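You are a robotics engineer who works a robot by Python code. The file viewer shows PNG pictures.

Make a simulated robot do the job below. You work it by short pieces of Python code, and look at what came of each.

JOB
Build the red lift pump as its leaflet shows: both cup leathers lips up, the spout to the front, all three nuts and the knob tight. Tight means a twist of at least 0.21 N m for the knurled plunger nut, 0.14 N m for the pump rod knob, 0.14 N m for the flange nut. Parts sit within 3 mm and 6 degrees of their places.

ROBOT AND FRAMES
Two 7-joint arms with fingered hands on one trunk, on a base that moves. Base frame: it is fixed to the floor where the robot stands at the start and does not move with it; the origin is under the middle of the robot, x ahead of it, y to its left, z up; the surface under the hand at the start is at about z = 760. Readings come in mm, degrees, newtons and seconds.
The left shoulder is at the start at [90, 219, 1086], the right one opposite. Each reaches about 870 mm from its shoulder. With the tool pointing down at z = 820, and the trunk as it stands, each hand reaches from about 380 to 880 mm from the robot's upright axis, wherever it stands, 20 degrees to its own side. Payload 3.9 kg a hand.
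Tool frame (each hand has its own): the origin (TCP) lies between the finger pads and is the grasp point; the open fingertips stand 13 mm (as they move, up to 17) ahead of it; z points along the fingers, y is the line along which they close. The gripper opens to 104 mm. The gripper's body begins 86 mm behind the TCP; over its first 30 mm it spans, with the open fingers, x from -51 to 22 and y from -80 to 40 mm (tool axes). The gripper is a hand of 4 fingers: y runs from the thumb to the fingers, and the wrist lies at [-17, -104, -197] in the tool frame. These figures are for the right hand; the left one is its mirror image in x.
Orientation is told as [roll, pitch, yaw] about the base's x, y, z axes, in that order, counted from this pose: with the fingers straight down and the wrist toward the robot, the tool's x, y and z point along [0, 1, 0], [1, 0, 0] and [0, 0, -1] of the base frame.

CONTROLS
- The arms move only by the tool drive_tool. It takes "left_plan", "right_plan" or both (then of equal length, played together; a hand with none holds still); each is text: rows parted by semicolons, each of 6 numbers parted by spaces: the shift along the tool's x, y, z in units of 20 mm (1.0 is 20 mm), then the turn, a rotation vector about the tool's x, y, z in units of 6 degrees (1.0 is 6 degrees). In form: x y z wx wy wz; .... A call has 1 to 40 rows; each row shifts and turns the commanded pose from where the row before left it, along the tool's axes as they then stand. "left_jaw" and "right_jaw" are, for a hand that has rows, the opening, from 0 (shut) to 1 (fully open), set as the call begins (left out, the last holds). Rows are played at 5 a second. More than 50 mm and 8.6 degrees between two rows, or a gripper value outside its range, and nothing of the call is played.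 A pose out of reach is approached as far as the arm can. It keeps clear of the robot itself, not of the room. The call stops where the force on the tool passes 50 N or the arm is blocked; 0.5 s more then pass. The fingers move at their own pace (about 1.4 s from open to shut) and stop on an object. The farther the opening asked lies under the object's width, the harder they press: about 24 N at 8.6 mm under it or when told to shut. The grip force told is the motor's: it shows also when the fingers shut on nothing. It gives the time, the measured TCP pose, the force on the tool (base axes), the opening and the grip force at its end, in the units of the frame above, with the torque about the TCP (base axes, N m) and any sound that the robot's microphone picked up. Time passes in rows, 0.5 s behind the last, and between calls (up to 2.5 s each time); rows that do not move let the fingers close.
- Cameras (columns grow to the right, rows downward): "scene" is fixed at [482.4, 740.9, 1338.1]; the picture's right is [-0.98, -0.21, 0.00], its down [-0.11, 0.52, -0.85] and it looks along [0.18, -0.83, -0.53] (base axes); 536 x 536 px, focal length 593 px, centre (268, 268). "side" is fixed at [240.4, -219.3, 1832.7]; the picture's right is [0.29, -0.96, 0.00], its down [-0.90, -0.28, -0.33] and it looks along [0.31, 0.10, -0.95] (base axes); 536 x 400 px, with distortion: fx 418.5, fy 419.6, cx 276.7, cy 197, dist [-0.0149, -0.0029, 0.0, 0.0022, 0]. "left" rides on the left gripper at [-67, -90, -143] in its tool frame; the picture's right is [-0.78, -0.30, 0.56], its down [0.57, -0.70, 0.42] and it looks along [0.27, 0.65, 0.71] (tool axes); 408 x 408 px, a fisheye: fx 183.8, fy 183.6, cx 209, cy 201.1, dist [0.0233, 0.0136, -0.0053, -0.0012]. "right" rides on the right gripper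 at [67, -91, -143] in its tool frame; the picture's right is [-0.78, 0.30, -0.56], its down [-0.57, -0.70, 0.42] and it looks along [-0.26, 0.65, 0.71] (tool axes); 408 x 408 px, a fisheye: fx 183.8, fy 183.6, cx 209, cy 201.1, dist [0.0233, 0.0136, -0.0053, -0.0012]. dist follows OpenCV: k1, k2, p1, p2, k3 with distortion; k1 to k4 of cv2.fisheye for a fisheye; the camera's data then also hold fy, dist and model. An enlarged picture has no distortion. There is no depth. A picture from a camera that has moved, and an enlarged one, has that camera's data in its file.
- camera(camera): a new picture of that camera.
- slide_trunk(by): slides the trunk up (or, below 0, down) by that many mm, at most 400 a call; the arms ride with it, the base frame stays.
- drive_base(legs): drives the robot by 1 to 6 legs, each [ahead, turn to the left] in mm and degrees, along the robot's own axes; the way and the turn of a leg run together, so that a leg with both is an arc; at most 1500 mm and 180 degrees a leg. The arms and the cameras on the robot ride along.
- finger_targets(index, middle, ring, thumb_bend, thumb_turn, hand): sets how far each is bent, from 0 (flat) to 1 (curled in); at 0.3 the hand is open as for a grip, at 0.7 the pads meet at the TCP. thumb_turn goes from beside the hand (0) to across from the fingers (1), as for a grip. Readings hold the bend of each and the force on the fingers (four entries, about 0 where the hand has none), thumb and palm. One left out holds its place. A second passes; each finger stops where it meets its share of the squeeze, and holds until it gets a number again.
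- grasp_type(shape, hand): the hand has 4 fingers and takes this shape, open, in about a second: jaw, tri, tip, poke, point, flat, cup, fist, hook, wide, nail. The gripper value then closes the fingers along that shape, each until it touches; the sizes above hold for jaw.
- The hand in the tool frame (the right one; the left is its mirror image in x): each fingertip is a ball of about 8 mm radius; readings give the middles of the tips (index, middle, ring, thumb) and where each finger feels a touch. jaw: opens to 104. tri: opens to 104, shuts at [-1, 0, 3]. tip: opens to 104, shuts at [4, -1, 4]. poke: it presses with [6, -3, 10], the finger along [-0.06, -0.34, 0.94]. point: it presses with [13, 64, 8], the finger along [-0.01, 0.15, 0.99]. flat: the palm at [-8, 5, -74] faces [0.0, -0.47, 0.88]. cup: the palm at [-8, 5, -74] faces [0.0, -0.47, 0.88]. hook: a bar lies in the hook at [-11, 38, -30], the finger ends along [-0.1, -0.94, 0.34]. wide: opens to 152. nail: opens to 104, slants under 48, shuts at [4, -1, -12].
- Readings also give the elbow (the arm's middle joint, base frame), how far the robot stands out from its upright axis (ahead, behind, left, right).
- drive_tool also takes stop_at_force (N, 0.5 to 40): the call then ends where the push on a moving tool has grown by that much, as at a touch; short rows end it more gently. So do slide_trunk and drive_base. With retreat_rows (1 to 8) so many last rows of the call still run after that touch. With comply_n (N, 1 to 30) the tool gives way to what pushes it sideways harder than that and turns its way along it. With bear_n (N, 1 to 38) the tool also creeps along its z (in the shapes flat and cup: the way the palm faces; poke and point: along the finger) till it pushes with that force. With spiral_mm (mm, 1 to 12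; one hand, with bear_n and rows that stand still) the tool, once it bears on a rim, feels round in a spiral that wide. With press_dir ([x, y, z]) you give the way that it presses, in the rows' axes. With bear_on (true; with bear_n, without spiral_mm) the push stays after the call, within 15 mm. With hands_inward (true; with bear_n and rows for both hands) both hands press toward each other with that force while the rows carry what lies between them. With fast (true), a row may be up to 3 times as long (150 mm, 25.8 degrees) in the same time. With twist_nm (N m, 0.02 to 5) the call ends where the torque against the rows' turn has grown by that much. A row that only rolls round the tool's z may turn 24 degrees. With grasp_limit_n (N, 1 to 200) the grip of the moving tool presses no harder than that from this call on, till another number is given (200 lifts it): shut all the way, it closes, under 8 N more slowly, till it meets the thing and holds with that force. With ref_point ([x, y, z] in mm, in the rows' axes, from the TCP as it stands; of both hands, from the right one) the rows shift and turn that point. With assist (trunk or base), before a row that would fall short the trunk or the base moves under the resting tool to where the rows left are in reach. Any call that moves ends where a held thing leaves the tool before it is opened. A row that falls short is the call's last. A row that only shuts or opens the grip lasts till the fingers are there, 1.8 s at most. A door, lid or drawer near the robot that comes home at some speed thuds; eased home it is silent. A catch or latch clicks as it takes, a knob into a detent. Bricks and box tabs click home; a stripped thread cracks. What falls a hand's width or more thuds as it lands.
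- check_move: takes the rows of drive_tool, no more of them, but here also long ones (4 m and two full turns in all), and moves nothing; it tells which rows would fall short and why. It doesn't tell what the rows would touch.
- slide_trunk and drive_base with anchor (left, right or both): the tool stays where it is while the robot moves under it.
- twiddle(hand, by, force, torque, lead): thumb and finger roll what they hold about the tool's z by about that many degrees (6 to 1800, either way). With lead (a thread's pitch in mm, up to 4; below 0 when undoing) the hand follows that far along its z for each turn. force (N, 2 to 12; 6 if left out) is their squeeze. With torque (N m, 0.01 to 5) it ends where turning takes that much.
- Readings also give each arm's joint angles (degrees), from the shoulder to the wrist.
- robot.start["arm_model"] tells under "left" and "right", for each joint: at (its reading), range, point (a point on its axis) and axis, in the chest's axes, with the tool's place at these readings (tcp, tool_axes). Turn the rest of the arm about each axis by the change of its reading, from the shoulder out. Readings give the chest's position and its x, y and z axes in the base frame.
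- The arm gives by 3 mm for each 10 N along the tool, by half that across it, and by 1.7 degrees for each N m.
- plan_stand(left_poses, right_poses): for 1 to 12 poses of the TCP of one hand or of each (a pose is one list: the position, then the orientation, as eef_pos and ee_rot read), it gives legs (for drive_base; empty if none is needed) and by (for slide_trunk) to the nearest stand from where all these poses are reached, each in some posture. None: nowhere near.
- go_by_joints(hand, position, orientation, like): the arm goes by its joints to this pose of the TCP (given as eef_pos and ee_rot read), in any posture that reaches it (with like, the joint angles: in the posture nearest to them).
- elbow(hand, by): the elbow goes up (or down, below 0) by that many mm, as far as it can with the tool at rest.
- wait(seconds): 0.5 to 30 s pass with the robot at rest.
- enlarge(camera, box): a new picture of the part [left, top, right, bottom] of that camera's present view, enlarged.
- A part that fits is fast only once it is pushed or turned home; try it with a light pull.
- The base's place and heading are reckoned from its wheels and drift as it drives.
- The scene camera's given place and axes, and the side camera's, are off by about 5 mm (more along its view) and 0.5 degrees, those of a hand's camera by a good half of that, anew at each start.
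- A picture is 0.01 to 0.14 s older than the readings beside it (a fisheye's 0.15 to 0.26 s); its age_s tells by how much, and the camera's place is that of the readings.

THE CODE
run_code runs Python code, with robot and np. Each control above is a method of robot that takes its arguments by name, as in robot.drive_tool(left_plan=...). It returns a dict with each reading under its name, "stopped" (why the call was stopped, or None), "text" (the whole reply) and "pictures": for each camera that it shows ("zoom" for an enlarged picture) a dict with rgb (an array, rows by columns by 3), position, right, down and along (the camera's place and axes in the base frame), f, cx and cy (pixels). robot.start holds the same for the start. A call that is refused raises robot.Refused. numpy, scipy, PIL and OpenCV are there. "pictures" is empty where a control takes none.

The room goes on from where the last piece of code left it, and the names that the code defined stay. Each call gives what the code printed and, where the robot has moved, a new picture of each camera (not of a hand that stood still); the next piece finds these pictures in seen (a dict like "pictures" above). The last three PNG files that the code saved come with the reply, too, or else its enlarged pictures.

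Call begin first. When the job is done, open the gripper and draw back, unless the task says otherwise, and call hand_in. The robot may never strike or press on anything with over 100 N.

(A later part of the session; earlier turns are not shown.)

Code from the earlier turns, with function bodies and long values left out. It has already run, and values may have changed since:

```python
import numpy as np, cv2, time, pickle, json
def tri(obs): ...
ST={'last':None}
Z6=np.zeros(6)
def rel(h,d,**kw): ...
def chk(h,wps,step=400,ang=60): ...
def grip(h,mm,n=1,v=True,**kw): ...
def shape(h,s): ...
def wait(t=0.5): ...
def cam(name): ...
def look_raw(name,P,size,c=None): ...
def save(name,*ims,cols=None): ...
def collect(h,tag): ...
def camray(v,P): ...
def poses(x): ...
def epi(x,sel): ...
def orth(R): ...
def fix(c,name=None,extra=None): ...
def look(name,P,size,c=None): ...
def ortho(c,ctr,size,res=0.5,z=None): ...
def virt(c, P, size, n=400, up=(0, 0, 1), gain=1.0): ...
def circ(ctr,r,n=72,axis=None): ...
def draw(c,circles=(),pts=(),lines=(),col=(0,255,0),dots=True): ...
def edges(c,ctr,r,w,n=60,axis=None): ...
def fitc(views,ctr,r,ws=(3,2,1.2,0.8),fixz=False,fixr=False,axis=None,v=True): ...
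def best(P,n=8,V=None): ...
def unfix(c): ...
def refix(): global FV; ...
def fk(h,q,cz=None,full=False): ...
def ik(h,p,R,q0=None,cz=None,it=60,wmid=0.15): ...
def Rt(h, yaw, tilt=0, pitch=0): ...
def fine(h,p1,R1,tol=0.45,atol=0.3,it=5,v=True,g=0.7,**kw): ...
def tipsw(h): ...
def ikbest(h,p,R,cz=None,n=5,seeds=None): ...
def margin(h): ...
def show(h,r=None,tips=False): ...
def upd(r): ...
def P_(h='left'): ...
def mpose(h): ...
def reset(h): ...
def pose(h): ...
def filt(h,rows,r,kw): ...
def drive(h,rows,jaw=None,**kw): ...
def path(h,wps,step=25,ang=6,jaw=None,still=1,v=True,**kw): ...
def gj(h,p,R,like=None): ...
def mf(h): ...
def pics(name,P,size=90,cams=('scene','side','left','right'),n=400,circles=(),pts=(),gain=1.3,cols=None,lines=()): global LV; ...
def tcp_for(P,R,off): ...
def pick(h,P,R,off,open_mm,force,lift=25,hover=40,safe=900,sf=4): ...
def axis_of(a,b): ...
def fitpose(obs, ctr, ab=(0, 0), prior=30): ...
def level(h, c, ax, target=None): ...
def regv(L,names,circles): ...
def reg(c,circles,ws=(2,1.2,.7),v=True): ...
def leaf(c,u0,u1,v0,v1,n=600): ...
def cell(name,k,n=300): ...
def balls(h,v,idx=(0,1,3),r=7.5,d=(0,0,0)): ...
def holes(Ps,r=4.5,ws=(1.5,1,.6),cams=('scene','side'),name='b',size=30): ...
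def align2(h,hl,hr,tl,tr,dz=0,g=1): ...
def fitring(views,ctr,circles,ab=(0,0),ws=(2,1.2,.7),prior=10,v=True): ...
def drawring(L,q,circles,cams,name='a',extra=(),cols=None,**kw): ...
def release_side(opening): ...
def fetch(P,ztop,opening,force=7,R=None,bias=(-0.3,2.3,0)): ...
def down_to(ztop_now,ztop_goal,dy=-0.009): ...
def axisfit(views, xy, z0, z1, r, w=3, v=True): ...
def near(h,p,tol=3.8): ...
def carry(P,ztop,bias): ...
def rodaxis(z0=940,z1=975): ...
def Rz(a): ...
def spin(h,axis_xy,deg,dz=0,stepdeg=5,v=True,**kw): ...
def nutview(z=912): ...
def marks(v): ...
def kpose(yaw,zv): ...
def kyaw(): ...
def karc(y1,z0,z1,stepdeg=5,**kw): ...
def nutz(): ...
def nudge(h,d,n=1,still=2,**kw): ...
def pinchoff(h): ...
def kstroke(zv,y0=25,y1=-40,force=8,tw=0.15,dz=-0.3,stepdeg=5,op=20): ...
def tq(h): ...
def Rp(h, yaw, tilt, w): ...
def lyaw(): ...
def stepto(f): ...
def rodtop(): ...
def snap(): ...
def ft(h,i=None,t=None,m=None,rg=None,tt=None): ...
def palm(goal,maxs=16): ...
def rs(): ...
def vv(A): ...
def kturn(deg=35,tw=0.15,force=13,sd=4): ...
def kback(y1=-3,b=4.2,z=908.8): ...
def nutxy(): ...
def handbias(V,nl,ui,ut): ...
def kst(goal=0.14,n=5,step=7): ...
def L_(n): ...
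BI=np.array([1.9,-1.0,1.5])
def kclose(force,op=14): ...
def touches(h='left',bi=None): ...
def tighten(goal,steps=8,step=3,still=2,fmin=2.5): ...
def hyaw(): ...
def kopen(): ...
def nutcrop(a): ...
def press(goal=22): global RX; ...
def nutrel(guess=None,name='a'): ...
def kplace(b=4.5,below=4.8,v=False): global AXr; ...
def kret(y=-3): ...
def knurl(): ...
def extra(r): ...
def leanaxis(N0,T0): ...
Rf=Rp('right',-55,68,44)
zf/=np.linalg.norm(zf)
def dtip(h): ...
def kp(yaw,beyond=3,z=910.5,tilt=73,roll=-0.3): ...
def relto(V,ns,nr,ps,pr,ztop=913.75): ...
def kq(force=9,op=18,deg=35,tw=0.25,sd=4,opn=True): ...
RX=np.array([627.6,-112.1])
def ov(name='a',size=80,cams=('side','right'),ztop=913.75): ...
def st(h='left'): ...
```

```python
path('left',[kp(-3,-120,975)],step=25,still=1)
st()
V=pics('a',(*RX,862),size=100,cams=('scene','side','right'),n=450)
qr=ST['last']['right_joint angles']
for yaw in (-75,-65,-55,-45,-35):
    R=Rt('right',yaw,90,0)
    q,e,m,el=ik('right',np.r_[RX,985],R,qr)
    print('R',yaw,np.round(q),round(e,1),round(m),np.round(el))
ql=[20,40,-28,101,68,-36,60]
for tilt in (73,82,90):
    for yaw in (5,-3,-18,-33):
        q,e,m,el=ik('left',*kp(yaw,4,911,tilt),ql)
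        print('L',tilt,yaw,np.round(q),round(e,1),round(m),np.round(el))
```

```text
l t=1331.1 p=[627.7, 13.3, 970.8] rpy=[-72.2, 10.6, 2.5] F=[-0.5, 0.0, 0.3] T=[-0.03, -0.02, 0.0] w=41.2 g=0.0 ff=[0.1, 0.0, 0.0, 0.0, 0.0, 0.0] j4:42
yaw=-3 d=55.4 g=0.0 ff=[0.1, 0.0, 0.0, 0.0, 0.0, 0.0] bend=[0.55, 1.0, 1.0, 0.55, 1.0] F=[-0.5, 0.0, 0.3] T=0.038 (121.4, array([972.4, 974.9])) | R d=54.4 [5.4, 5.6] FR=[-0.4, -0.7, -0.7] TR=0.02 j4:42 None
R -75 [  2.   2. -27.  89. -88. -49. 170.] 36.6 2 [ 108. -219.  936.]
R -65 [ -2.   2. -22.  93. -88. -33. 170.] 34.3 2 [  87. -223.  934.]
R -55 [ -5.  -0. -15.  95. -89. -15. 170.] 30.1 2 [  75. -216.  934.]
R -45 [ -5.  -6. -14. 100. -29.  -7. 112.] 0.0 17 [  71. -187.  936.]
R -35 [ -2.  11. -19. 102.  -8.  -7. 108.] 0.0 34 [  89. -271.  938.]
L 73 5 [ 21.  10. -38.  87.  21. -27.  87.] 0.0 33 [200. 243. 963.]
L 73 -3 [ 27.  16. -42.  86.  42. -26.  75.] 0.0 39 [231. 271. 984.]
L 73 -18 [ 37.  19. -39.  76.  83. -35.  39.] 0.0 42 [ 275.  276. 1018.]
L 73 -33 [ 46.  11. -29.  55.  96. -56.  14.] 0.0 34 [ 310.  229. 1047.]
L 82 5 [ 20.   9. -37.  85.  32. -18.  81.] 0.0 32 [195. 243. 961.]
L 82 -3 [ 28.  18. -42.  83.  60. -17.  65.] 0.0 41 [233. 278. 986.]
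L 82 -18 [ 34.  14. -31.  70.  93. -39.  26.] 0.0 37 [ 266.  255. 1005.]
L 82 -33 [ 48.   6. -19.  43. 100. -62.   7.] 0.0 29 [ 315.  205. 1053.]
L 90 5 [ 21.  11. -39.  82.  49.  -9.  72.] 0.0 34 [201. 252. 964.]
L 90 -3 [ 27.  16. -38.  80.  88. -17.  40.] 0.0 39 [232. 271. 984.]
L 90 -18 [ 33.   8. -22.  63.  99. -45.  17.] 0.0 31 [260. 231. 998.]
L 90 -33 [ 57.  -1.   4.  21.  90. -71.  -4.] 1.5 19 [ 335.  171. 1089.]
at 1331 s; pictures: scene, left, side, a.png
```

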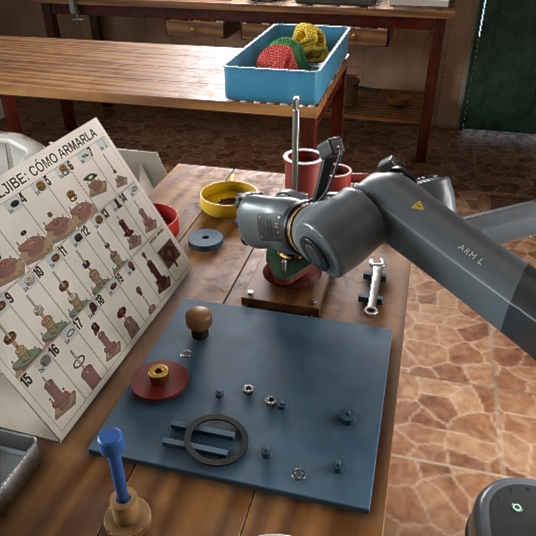

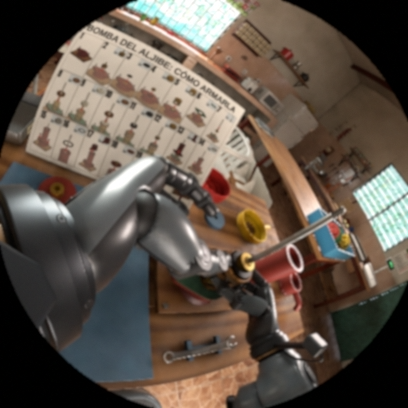

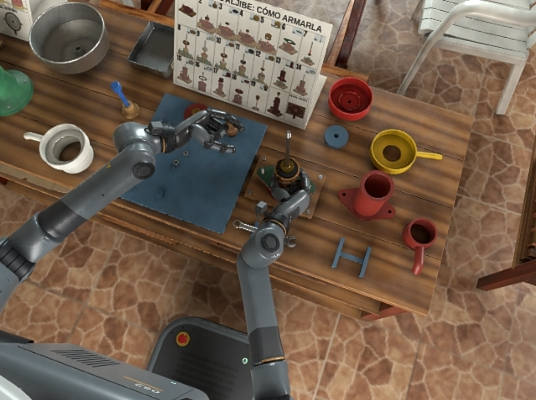

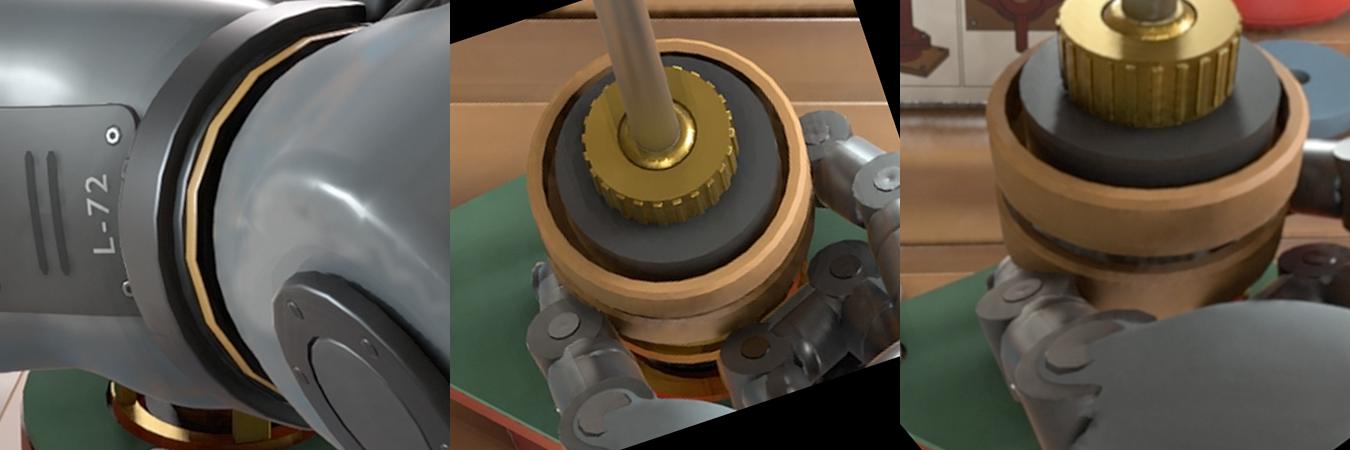

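```python
r=grip('right',54,n=3,v=False,grasp_limit_n=11); print(dtip('right'),r['right_finger forces'])
p,R=pose('right')
path('right',[(p-zf*15+[0,0,2],R),(p-zf*35+[0,0,8],R),(p-zf*70+[0,0,35],R),(p-zf*85+[0,0,110],R)],step=15,still=1)
for z in (985,):
  for yaw in (-55,-45,-35,-25,-15):
    R=Rt('right',yaw,90,0)
    print(yaw,[(round(m),np.round(q).tolist(),np.round(el).tolist()) for m,q,el in ikbest('right',np.r_[RX,z],R,seeds=[qr,[0,20,-20,90,0,-20,90],[20,30,-30,90,60,30,30],[30,40,-40,90,90,-20,0]])][:3])
print(rodaxis())
```

```text
68.2 [2.6, 0.2, 0.1, 0.0, 2.0, 0.0]
  >> stopped in row 6 (right hand): the held thing left the tool; the commanded pose is now the measured one
r t=1334.5 p=[596.3, -132.9, 864.9] rpy=[67.1, 7.5, -59.9] F=[0.2, 0.2, 0.4] T=[0.02, -0.01, 0.01] w=52.5 g=0.0 ff=[0.0, 0.0, 0.0, 0.0, 0.0, 0.1] j7:24 STOP=stopped in row 6 (right hand): the held thing left the tool; the commanded pose is now the measured one
-55 []
-45 [(18, [-5.0, -5.0, -14.0, 100.0, -32.0, -6.0, 116.0], [72.0, -190.0, 936.0]), (15, [-6.0, -8.0, -13.0, 102.0, -17.0, -9.0, 98.0], [70.0, -176.0, 938.0]), (11, [-6.0, -12.0, -11.0, 105.0, -2.0, -11.0, 79.0], [69.0, -158.0, 942.0])]
-35 [(35, [-2.0, 12.0, -19.0, 101.0, -12.0, -6.0, 112.0], [89.0, -273.0, 940.0]), (31, [-2.0, 8.0, -17.0, 105.0, 7.0, -10.0, 91.0], [85.0, -257.0, 937.0]), (25, [-3.0, 2.0, -12.0, 108.0, 25.0, -16.0, 67.0], [81.0, -227.0, 935.0])]
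-25 [(44, [4.0, 28.0, -26.0, 100.0, 4.0, -1.0, 113.0], [117.0, -346.0, 966.0]), (39, [3.0, 26.0, -23.0, 105.0, 27.0, -6.0, 89.0], [113.0, -340.0, 963.0]), (36, [0.0, 13.0, -11.0, 108.0, 55.0, -21.0, 50.0], [101.0, -281.0, 942.0])]
-15 [(47, [12.0, 43.0, -36.0, 97.0, 16.0, 9.0, 116.0], [154.0, -402.0, 1011.0]), (42, [14.0, 47.0, -37.0, 102.0, 45.0, 6.0, 90.0], [160.0, -417.0, 1027.0]), (39, [8.0, 36.0, -19.0, 105.0, 92.0, -14.0, 36.0], [141.0, -383.0, 993.0])]
axis [ 626.15 -114.06] [1.75 1.5 ]
[ 626.15 -114.06]
at 1335 s; pictures: scene, right, side, 2854_zoom.png, 2856_zoom.png
```

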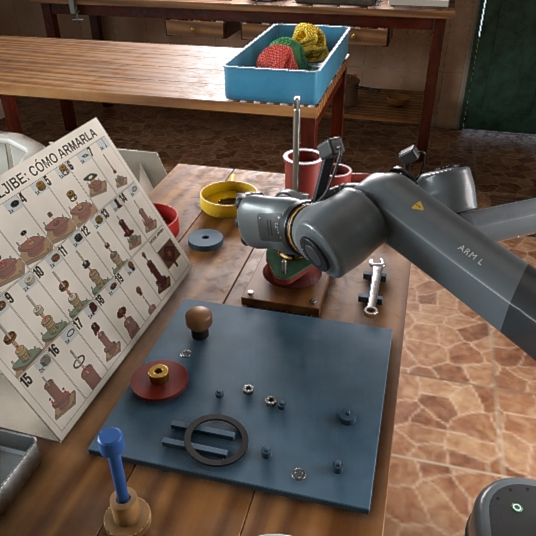

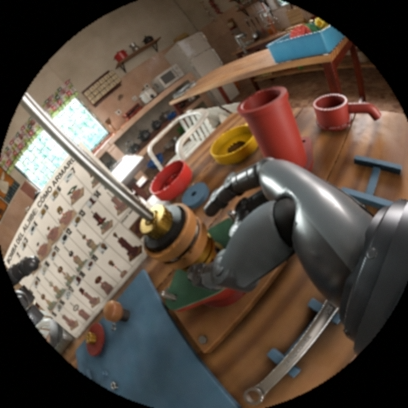

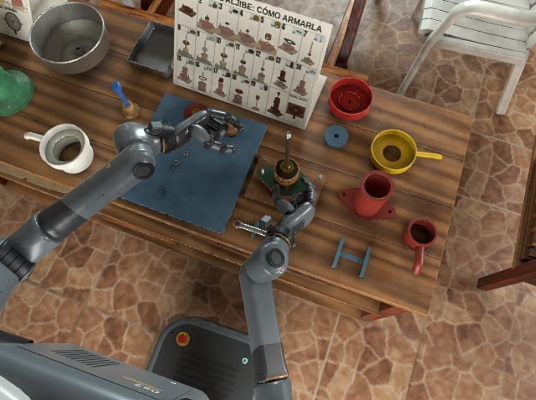

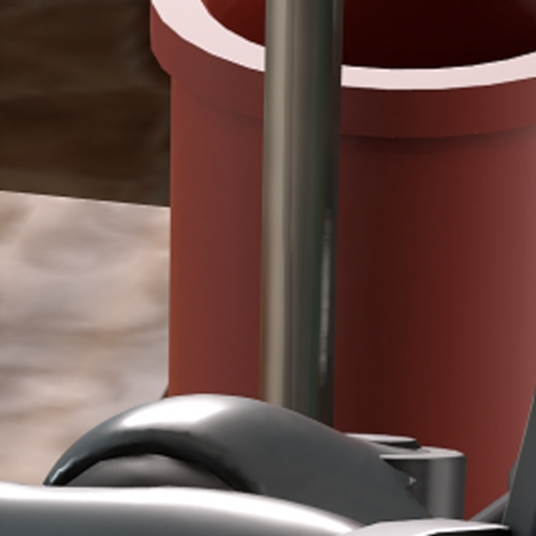

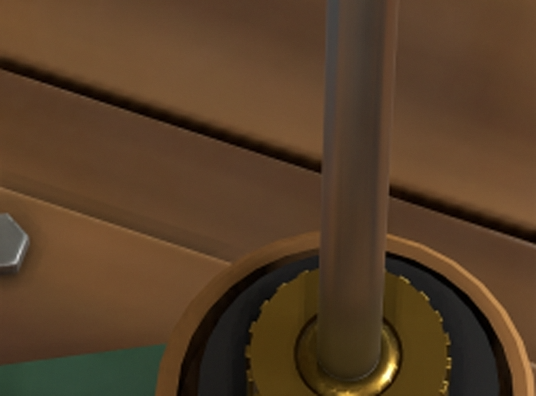

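```python
reset('right'); p,R=pose('right')
path('right',[(p-zf*35+[0,0,27],R),(p-zf*50+[0,0,110],R)],step=15,still=1)
path('left',[kp(-3,-200,960)],step=25,still=0)
p,R=pose('left'); path('left',[(np.array([565,215,925.]),R)],step=30,still=1)
RX=np.array([626.3,-113.8])
print(rodaxis(925,975)); print(rodaxis(990,1050))
V=pics('a',(*RX,880),size=130,cams=('scene','side','right'),n=420)
```

```text
r t=1337.3 p=[554.6, -160.9, 973.1] rpy=[67.1, 7.5, -59.8] F=[-0.2, 0.1, -1.0] T=[0.01, -0.01, 0.02] w=52.4 g=0.0 ff=[0.1, 0.0, 0.1, 0.0, 0.0, 0.1] j4:21
l t=1339.1 p=[629.0, 92.8, 955.1] rpy=[-72.2, 10.5, 2.5] F=[0.1, 0.0, -1.0] T=[0.02, -0.02, -0.02] w=41.2 g=0.1 ff=[0.0, 0.0, 0.0, 0.0, 0.0, 0.0] j4:45
l t=1340.7 p=[565.4, 214.6, 924.7] rpy=[-72.1, 10.6, 2.4] F=[0.4, 0.2, -0.9] T=[0.0, -0.02, -0.03] w=41.2 g=0.0 ff=[0.1, 0.0, 0.0, 0.1, 0.1, 0.0] j4:42
axis [ 626.19 -114.04] [0.15 0.2 ]
[ 626.19 -114.04]
axis [ 626.13 -114.31] [0.25 0.45]
[ 626.13 -114.31]
at 1341 s; pictures: scene, right, left, side, a.png
```

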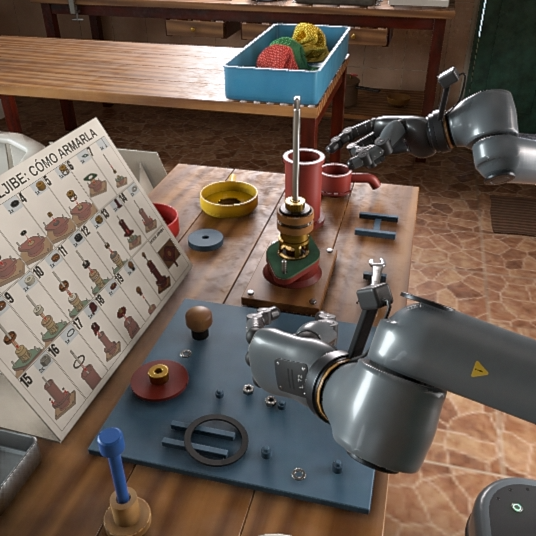

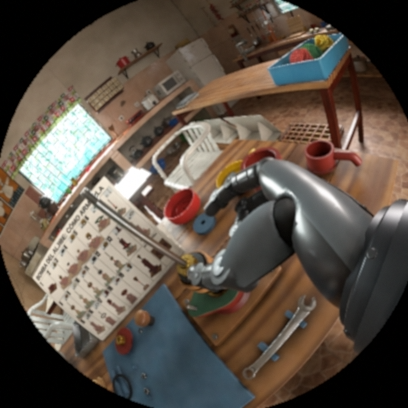

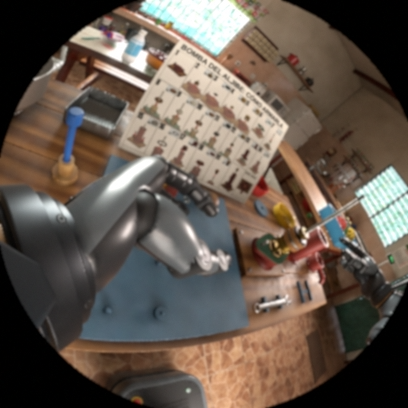

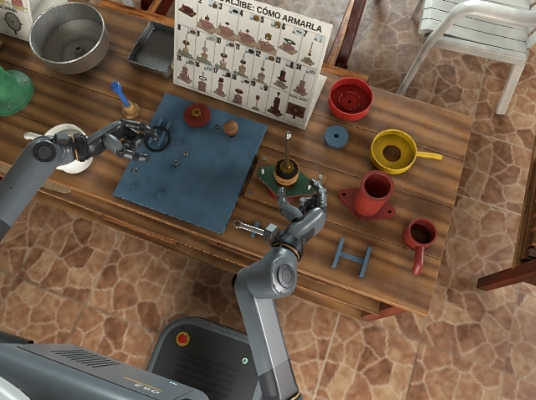

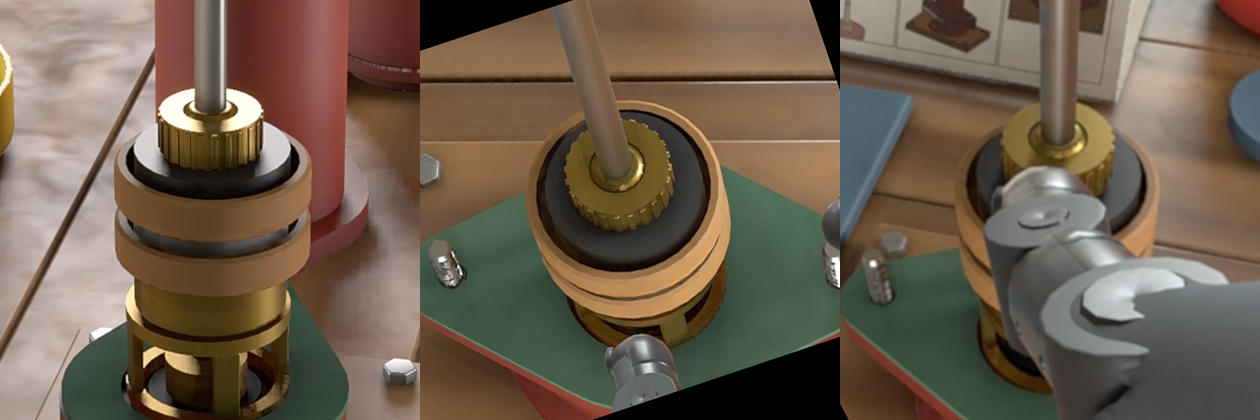

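```python
RX=np.array([626.15,-114.1])
Rr=Rt('right',-35,90,0); zr=Rr[:,2]
shape('right','tri')
r=grip('right',40,n=2,v=False)
pre=np.r_[RX,985]-zr*75
path('right',[(pre,Rr)],step=12,ang=3,still=1)
print(ST['last']['right_joint angles'])
for w in (40,20,8):
    r=grip('right',w,n=3,v=False,grasp_limit_n=30); print(w,r['right_gripper_width'],r['right_fingertips'],r['right_bend'])
V=pics('a',pre,size=200,cams=('scene','side','right'),n=420)
```

```text
r t=1346.3 p=[584.3, -174.9, 984.5] rpy=[90.0, 0.1, -34.7] F=[1.0, 0.1, -0.5] T=[0.01, 0.0, 0.0] w=39.6 g=0.1 ff=[0.0, 0.1, 0.1, 0.0, 0.0, 0.0] j7:36
[-9.9, 23.5, -16.2, 105.8, -26.8, 0.8, 136.4]
40 39.6 [[9.6, 27.7, 3.6], [-10.7, 28.3, 3.6], [-29.4, -6.8, -53.3], [0.0, -29.3, 2.8]] [0.55, 0.55, 0.95, 0.55, 1.0]
20 19.3 [[8.1, 17.8, 3.5], [-10.5, 17.4, 3.6], [-29.4, -6.8, -53.3], [-0.5, -19.4, 3.4]] [0.62, 0.63, 0.95, 0.63, 1.0]
8 7.7 [[7.8, 11.4, 3.8], [-10.8, 11.8, 3.6], [-29.4, -6.8, -53.3], [0.0, -12.7, 3.3]] [0.67, 0.67, 0.95, 0.67, 1.0]
at 1350 s; pictures: scene, right, side, a.png
```

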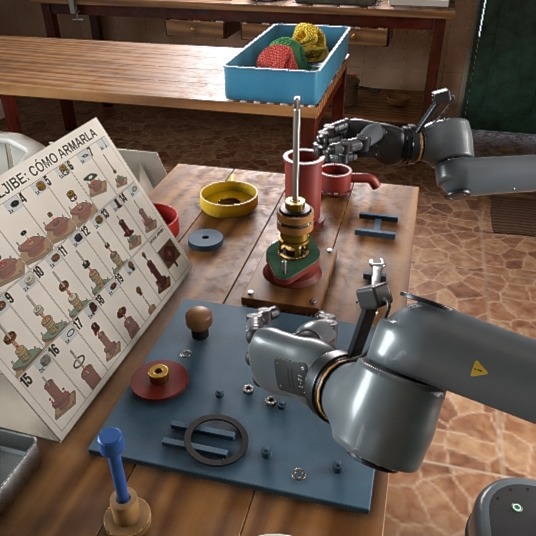

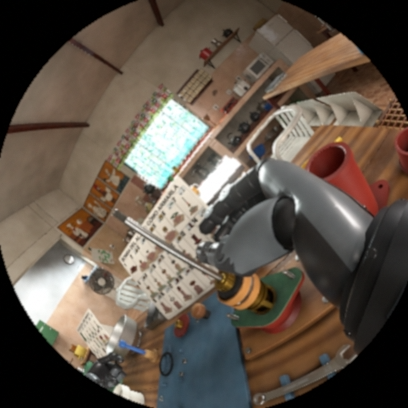

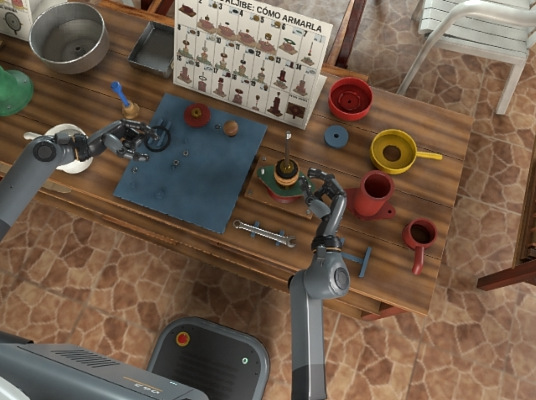

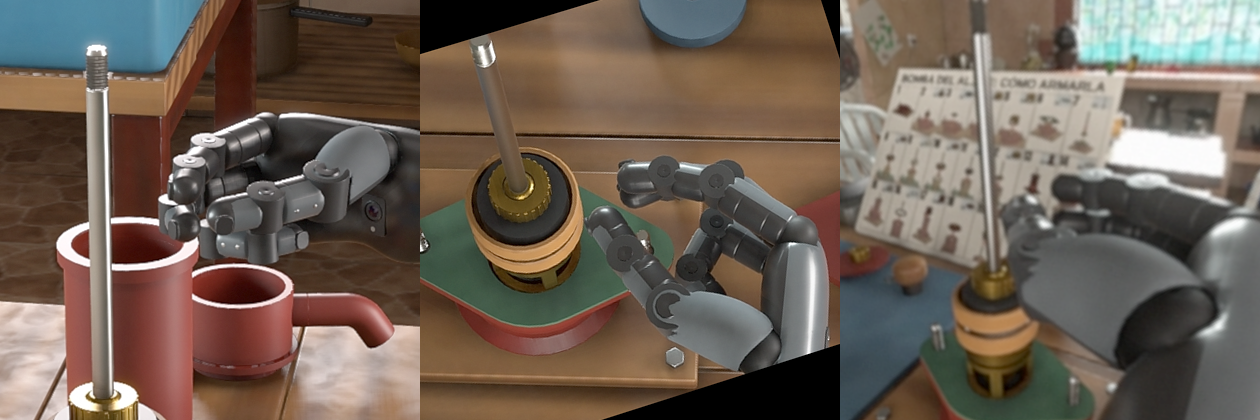

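```python
r=grip('right',24,n=2,v=False,grasp_limit_n=6)
offr=np.array([0,-0.55,3.0])
pr=tcp_for(np.r_[RX,985]-BI,Rr,offr)
path('right',[(pr-zr*20,Rr),(pr,Rr)],step=10,still=2)
def ovr(name='a',z=985,size=80,cams=('side','scene','right')):
    ims=[]
    for c in cams:
        v=virt(look(c,(*RX,z),size*1.3),(*RX,z),size,450,gain=1.4)
        ims.append(draw(v,balls('right',v,(0,1,3),r=7.3,d=BI)+[(np.r_[RX,z],5)]))
    save(name,*ims)
ovr(); print(tipsw('right')[[0,1,3]]+BI)
```

```text
r t=1353.1 p=[622.1, -115.8, 983.0] rpy=[89.8, 0.2, -34.7] F=[0.6, 0.3, -0.1] T=[0.02, 0.03, 0.01] w=22.4 g=0.0 ff=[0.0, 0.0, 0.0, 0.0, 0.0, 0.1] j2:38
[[ 643.29 -124.76  993.96]
 [ 641.94 -124.36  973.66]
 [ 608.98 -102.6   983.93]]
at 1353 s; pictures: scene, right, side, a.png
```

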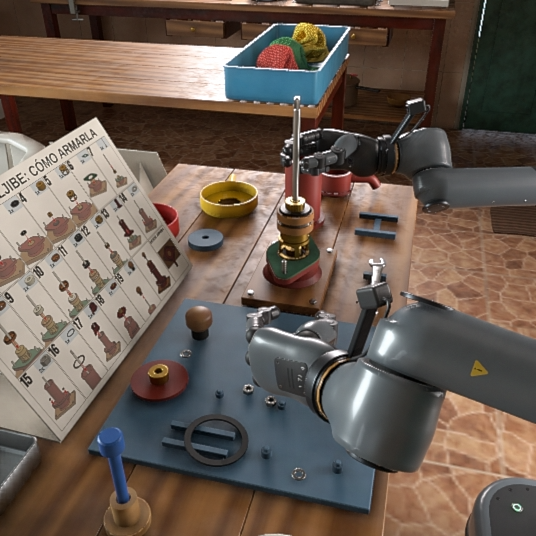

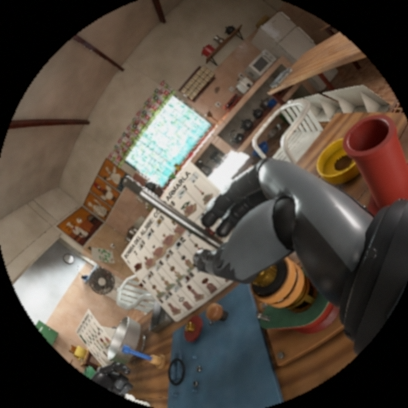

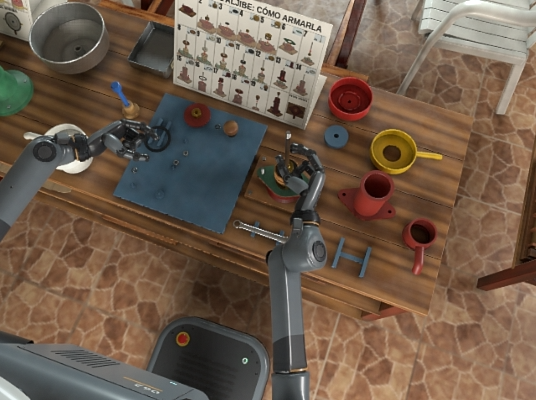

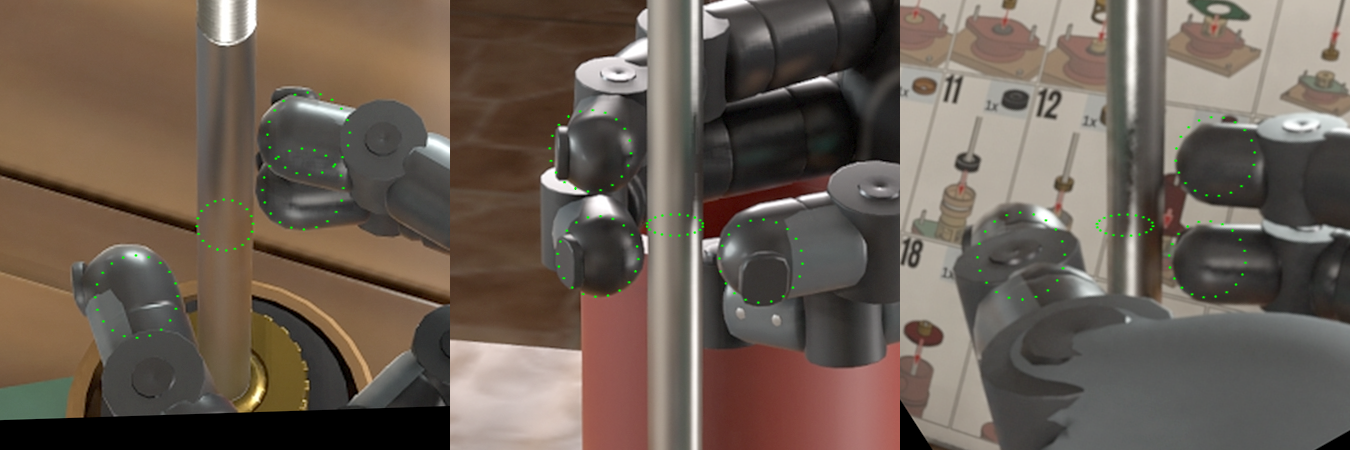

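```python
def rs(h='right'):
    r=ST['last']; print(f"{h[0]} t={r['clock']} w={r[h+'_gripper_width']} g={r[h+'_finger_force']} ff={r[h+'_finger forces']} F={r.get(h+'_mean force')} T={r[h+'_torque']} tips={[r[h+'_fingertips'][k] for k in (0,1,3)]}")
r=grip('right',0,n=5,v=False,grasp_limit_n=6); rs()
print(rodaxis(1015,1055))
r=grip('right',0,n=3,v=False,grasp_limit_n=15); rs()
print(rodaxis(1015,1055))
wait(2); rs()
print(rodaxis(1015,1055))
ovr()
```

```text
r t=1355.3 w=6.4 g=6.3 ff=[2.4, 3.3, 0.1, 0.0, 5.0, 0.1] F=[0.51, -0.32, -0.08] T=[-0.03, 0.0, 0.01] tips=[[8.3, 11.8, 3.9], [-10.8, 12.5, 3.7], [0.1, -11.4, 3.7]]
axis [ 625.58 -113.74] [ 0.5 -0.5]
[ 625.58 -113.74]
r t=1356.0 w=4.6 g=15.1 ff=[5.3, 5.6, 0.0, 0.0, 10.9, 0.0] F=[0.64, -0.17, 0.23] T=[0.01, -0.01, 0.0] tips=[[8.1, 9.7, 2.0], [-10.7, 9.8, 4.2], [-0.6, -6.5, 2.1]]
axis [ 625.83 -113.98] [ 0.3 -0.2]
[ 625.83 -113.98]
r t=1358.0 w=4.4 g=14.8 ff=[5.4, 5.7, 0.0, 0.1, 11.1, 0.0] F=[0.25, 0.35, 0.32] T=[-0.03, -0.02, -0.01] tips=[[8.1, 9.7, 2.0], [-11.8, 9.7, 2.9], [-0.6, -6.5, 2.1]]
axis [ 625.79 -114.04] [ 0.35 -0.15]
[ 625.79 -114.04]
at 1358 s; pictures: scene, right, side, a.png
```

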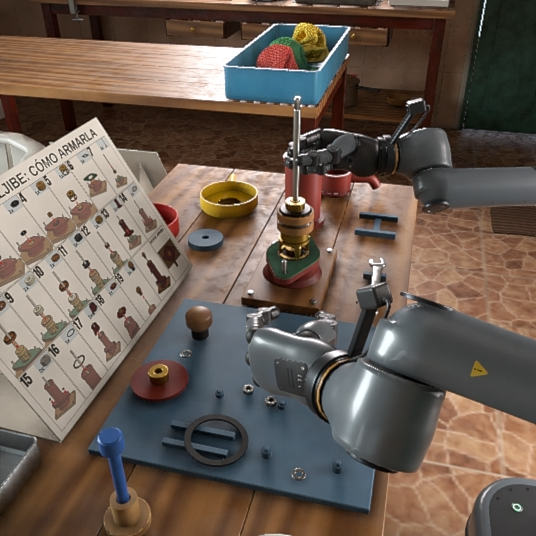

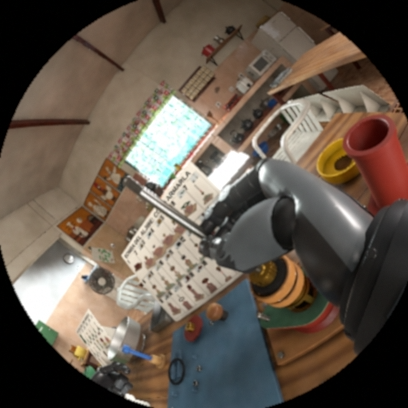

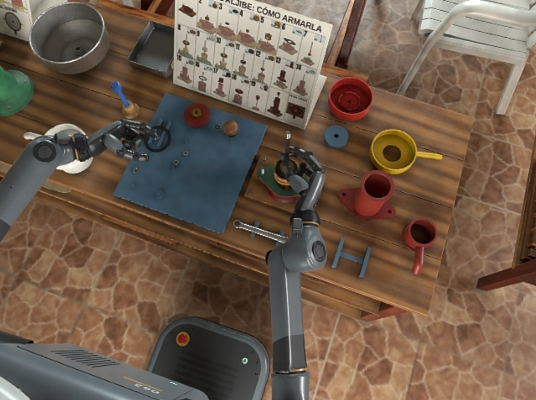

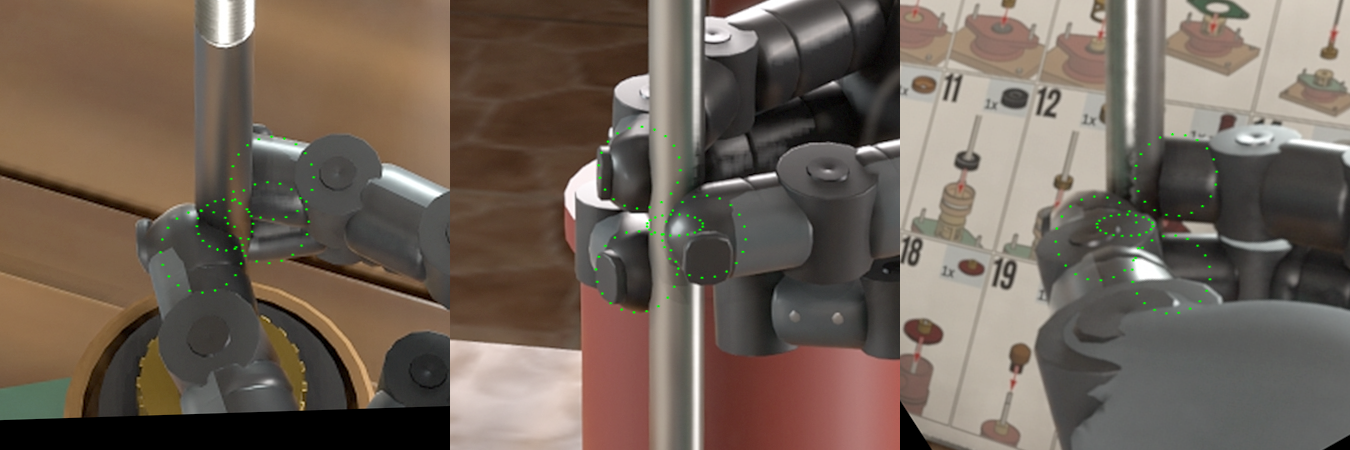

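```python
r=grip('right',0,n=1,v=False,grasp_limit_n=12)
RX=np.array([626.05,-114.05])
def k2(yaw,b=4.0,z=911.0): return kp(yaw,b,z,81,2.0)
shape('left','tip'); grip('left',41,n=2,v=False,grasp_limit_n=10)
gj('left',*k2(2,-170,950),like=[20,40,-28,101,68,-30,60])
path('left',[k2(2,-55,922),k2(2,-20,916),k2(2,4,913.5)],step=15,still=2)
print(ST['last']['left_joint angles'],dtip('left'),pinchoff('left')); rs()
ov(cams=('side','scene','left'))
```

```text
l t=1362.9 p=[613.2, 59.9, 943.5] rpy=[-79.9, 14.2, 6.1] F=[-0.4, -0.2, -0.2] T=[-0.01, -0.01, 0.0] w=40.5 g=0.0 ff=[0.0, 0.0, 0.0, 0.0, 0.1, 0.0] j4:41
   q [15.1, 38.1, -28.4, 103.4, 71.5, -26.3, 63.6] elbow [172.3, 386.1, 1003.6]
l t=1366.1 p=[625.8, -112.6, 909.4] rpy=[-79.8, 13.4, 6.2] F=[0.4, 1.6, 3.2] T=[0.11, -0.02, -0.02] w=40.5 g=0.1 ff=[0.1, 3.4, 0.1, 0.0, 0.0, 0.0] j2:34
[21.7, 11.1, -37.5, 85.8, 38.7, -22.3, 77.5] 57.5 (-3.0, array([910.1, 914.7]))
r t=1366.1 w=4.1 g=12.1 ff=[3.0, 4.6, 0.0, 0.0, 7.1, 0.0] F=[-0.34, -1.44, -0.65] T=[-0.01, -0.03, -0.01] tips=[[7.1, 7.7, 2.8], [-10.3, 8.7, 2.9], [-0.4, -5.7, 1.5]]
at 1366 s; pictures: scene, left, side, a.png
```

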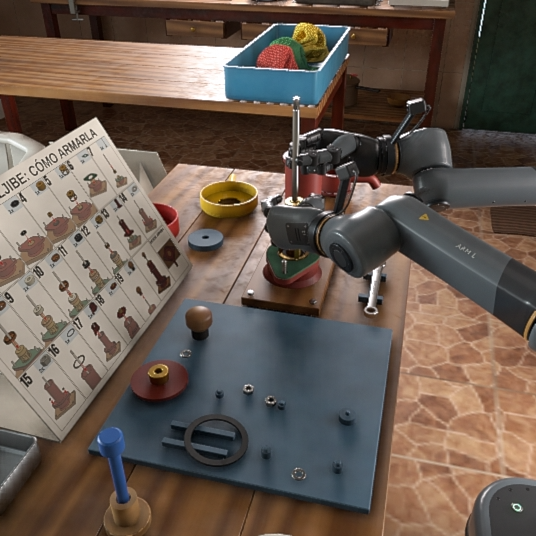

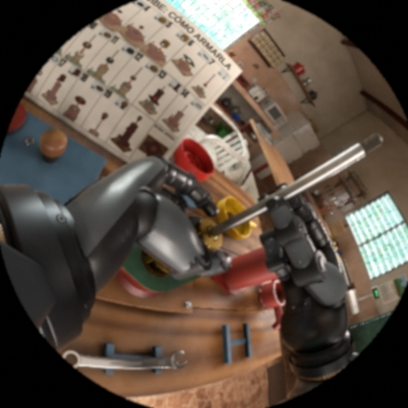

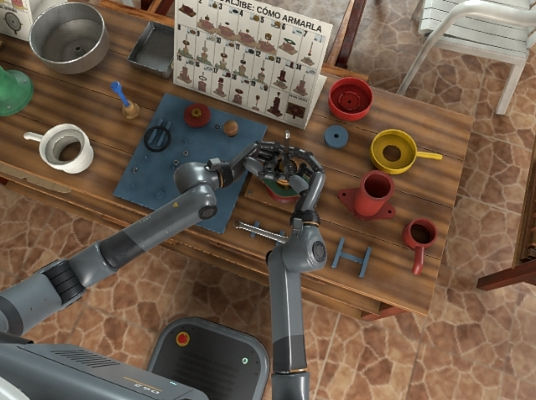

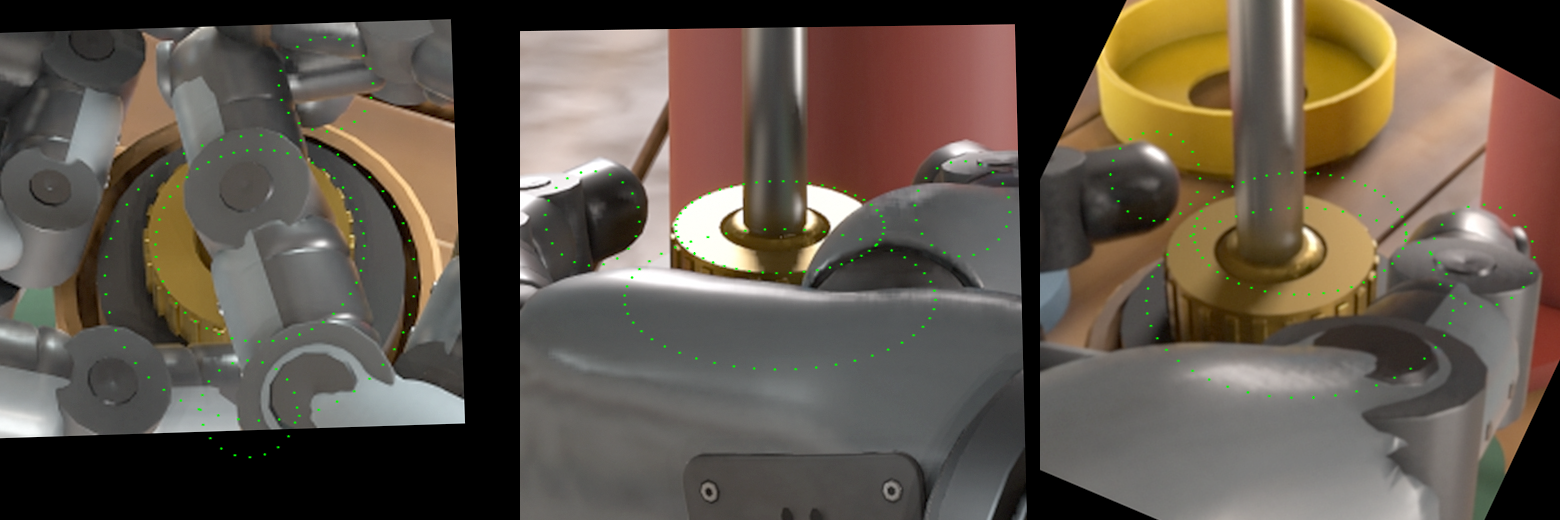

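```python
print(ST['last']['left_fingertips'],ST['last']['left_touch']); touches('left'); print(ST['last']['right_touch'])
path('left',[k2(2,-12,917),k2(2,-40,921)],step=15,still=2); rs(); print(ST['last']['right_touch'])
print(rodaxis(1015,1055))
ovr()
```

```text
[[-8.7, 27.2, 4.3], [10.9, -3.2, -46.0], [29.8, -7.1, -53.8], [0.7, -29.5, 3.2]] [None, [17.6, 10.6, -25.0], None, None]
  finger 1 touch r 29.4 z 895.9 | tip r 47.5 z 909.1
[[7.2, 5.9, 3.9], [-10.9, 5.7, 3.4], None, [-0.3, -3.1, 3.0]]
l t=1367.5 p=[619.9, -68.9, 916.0] rpy=[-80.2, 13.6, 5.9] F=[-0.2, -0.5, 0.0] T=[-0.01, 0.01, 0.0] w=40.5 g=0.0 ff=[0.0, 0.0, 0.1, 0.0, 0.0, 0.1] j2:42
r t=1367.5 w=4.1 g=12.5 ff=[3.2, 3.9, 0.0, 0.0, 7.5, 0.0] F=[-0.3, -1.04, 0.19] T=[-0.02, -0.01, 0.03] tips=[[7.1, 7.7, 2.8], [-10.3, 8.7, 2.9], [-0.4, -5.7, 1.5]]
[[7.5, 6.3, 3.5], [-10.8, 6.1, 3.3], None, [0.1, -3.2, 3.2]]
axis [ 626.99 -112.08] [-1.25 -1.65]
[ 626.99 -112.08]
at 1367 s; pictures: scene, left, side, a.png
```

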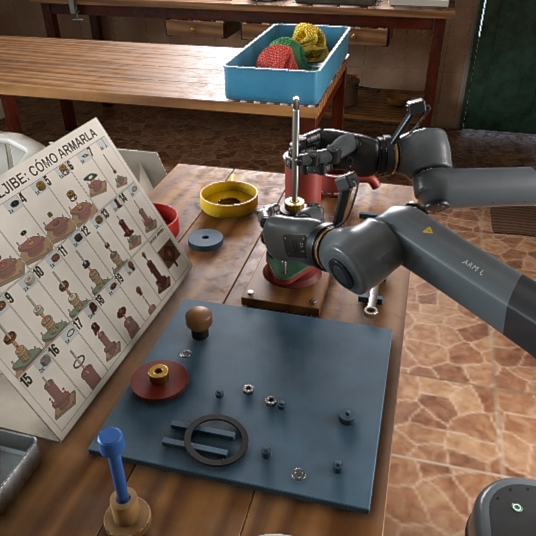

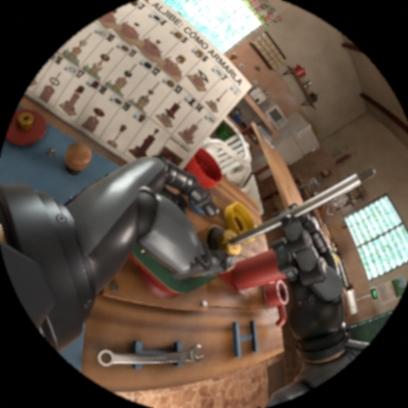

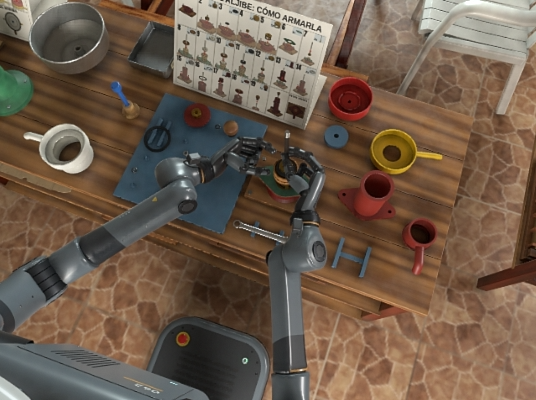

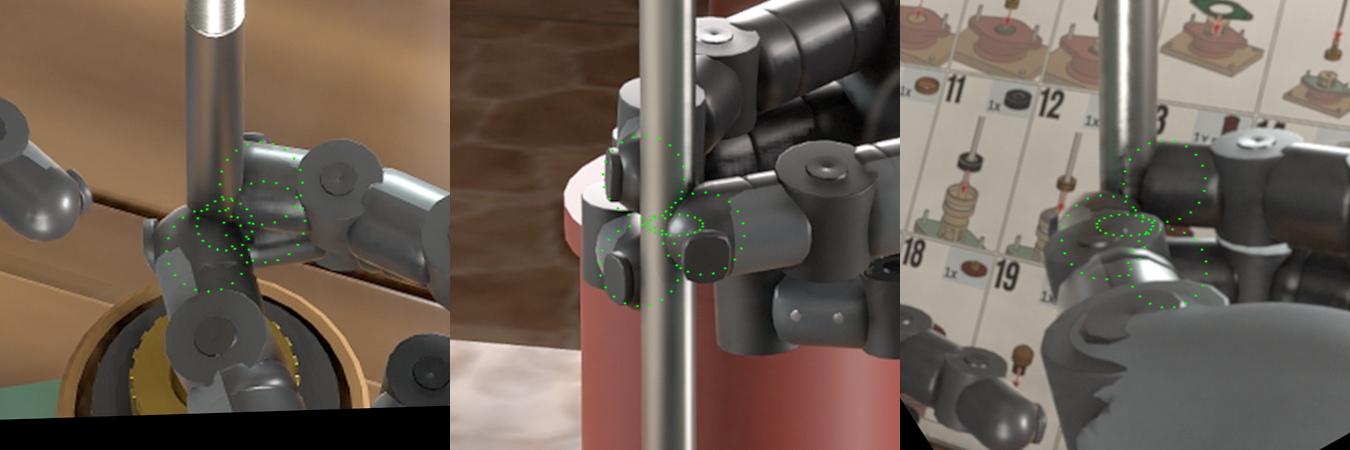

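```python
r=grip('right',26,n=4,v=False,grasp_limit_n=12); rs()
p,R=pose('right')
path('right',[(p-zr*70,R)],step=15,still=1)
path('left',[k2(2,-200,960)],step=25,still=0,v=False)
p,R=pose('left'); path('left',[(np.array([565,215,925.]),R)],step=30,still=1,v=False)
print(rodaxis(925,975)); print(rodaxis(990,1050))
qr=ST['last']['right_joint angles']; print(qr)
for tilt in (90,82):
  for yaw in (-60,-50,-40):
    R=Rt('right',yaw,tilt,0)
    q,e,m,el=ik('right',np.r_[RX,881],R,qr); print(tilt,yaw,np.round(q),round(e,1),round(m),np.round(el))
V=pics('a',(*RX,880),size=130,cams=('scene','side','right'),n=420)
```

```text
r t=1369.4 w=25.8 g=0.0 ff=[0.0, 0.0, 0.0, 0.1, 0.0, 0.0] F=[-0.37, -0.28, -0.21] T=[-0.01, -0.02, -0.01] tips=[[9.2, 19.8, 4.2], [-10.7, 21.3, 4.5], [0.1, -22.5, 3.0]]
r t=1370.9 p=[582.8, -172.3, 982.9] rpy=[90.2, -0.2, -35.2] F=[-0.3, 0.0, 0.1] T=[0.01, 0.04, 0.03] w=25.9 g=0.0 ff=[0.0, 0.0, 0.0, 0.1, 0.0, 0.0] j4:38
axis [ 626.74 -111.78] [-1.05 -2.  ]
[ 626.74 -111.78]
axis [ 626.74 -112.1 ] [-1.  -1.7]
[ 626.74 -112.1 ]
[-10.3, 22.0, -16.1, 106.3, -25.0, 0.4, 133.1]
90 -60 [ -8. -21.  -3.  94.  38.   6.  26.] 39.5 2 [  65. -120.  953.]
90 -50 [ -6. -17.  -6.  88.  -1.   6.  74.] 0.0 6 [  71. -138.  946.]
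90 -40 [ -4.  -1. -14.  86.  -6.   7.  94.] 0.0 22 [  80. -211.  934.]
82 -60 [ -6. -21.   4.  93. -13.   0.  60.] 142.3 2 [  72. -123.  951.]
82 -50 [ -7. -20.  -5.  89. -26.  -0.  91.] 0.0 3 [  69. -126.  950.]
82 -40 [ -4.   0. -15.  90. -15.  -2.  99.] 0.0 23 [  76. -217.  933.]
at 1374 s; pictures: scene, right, left, side, a.png
```

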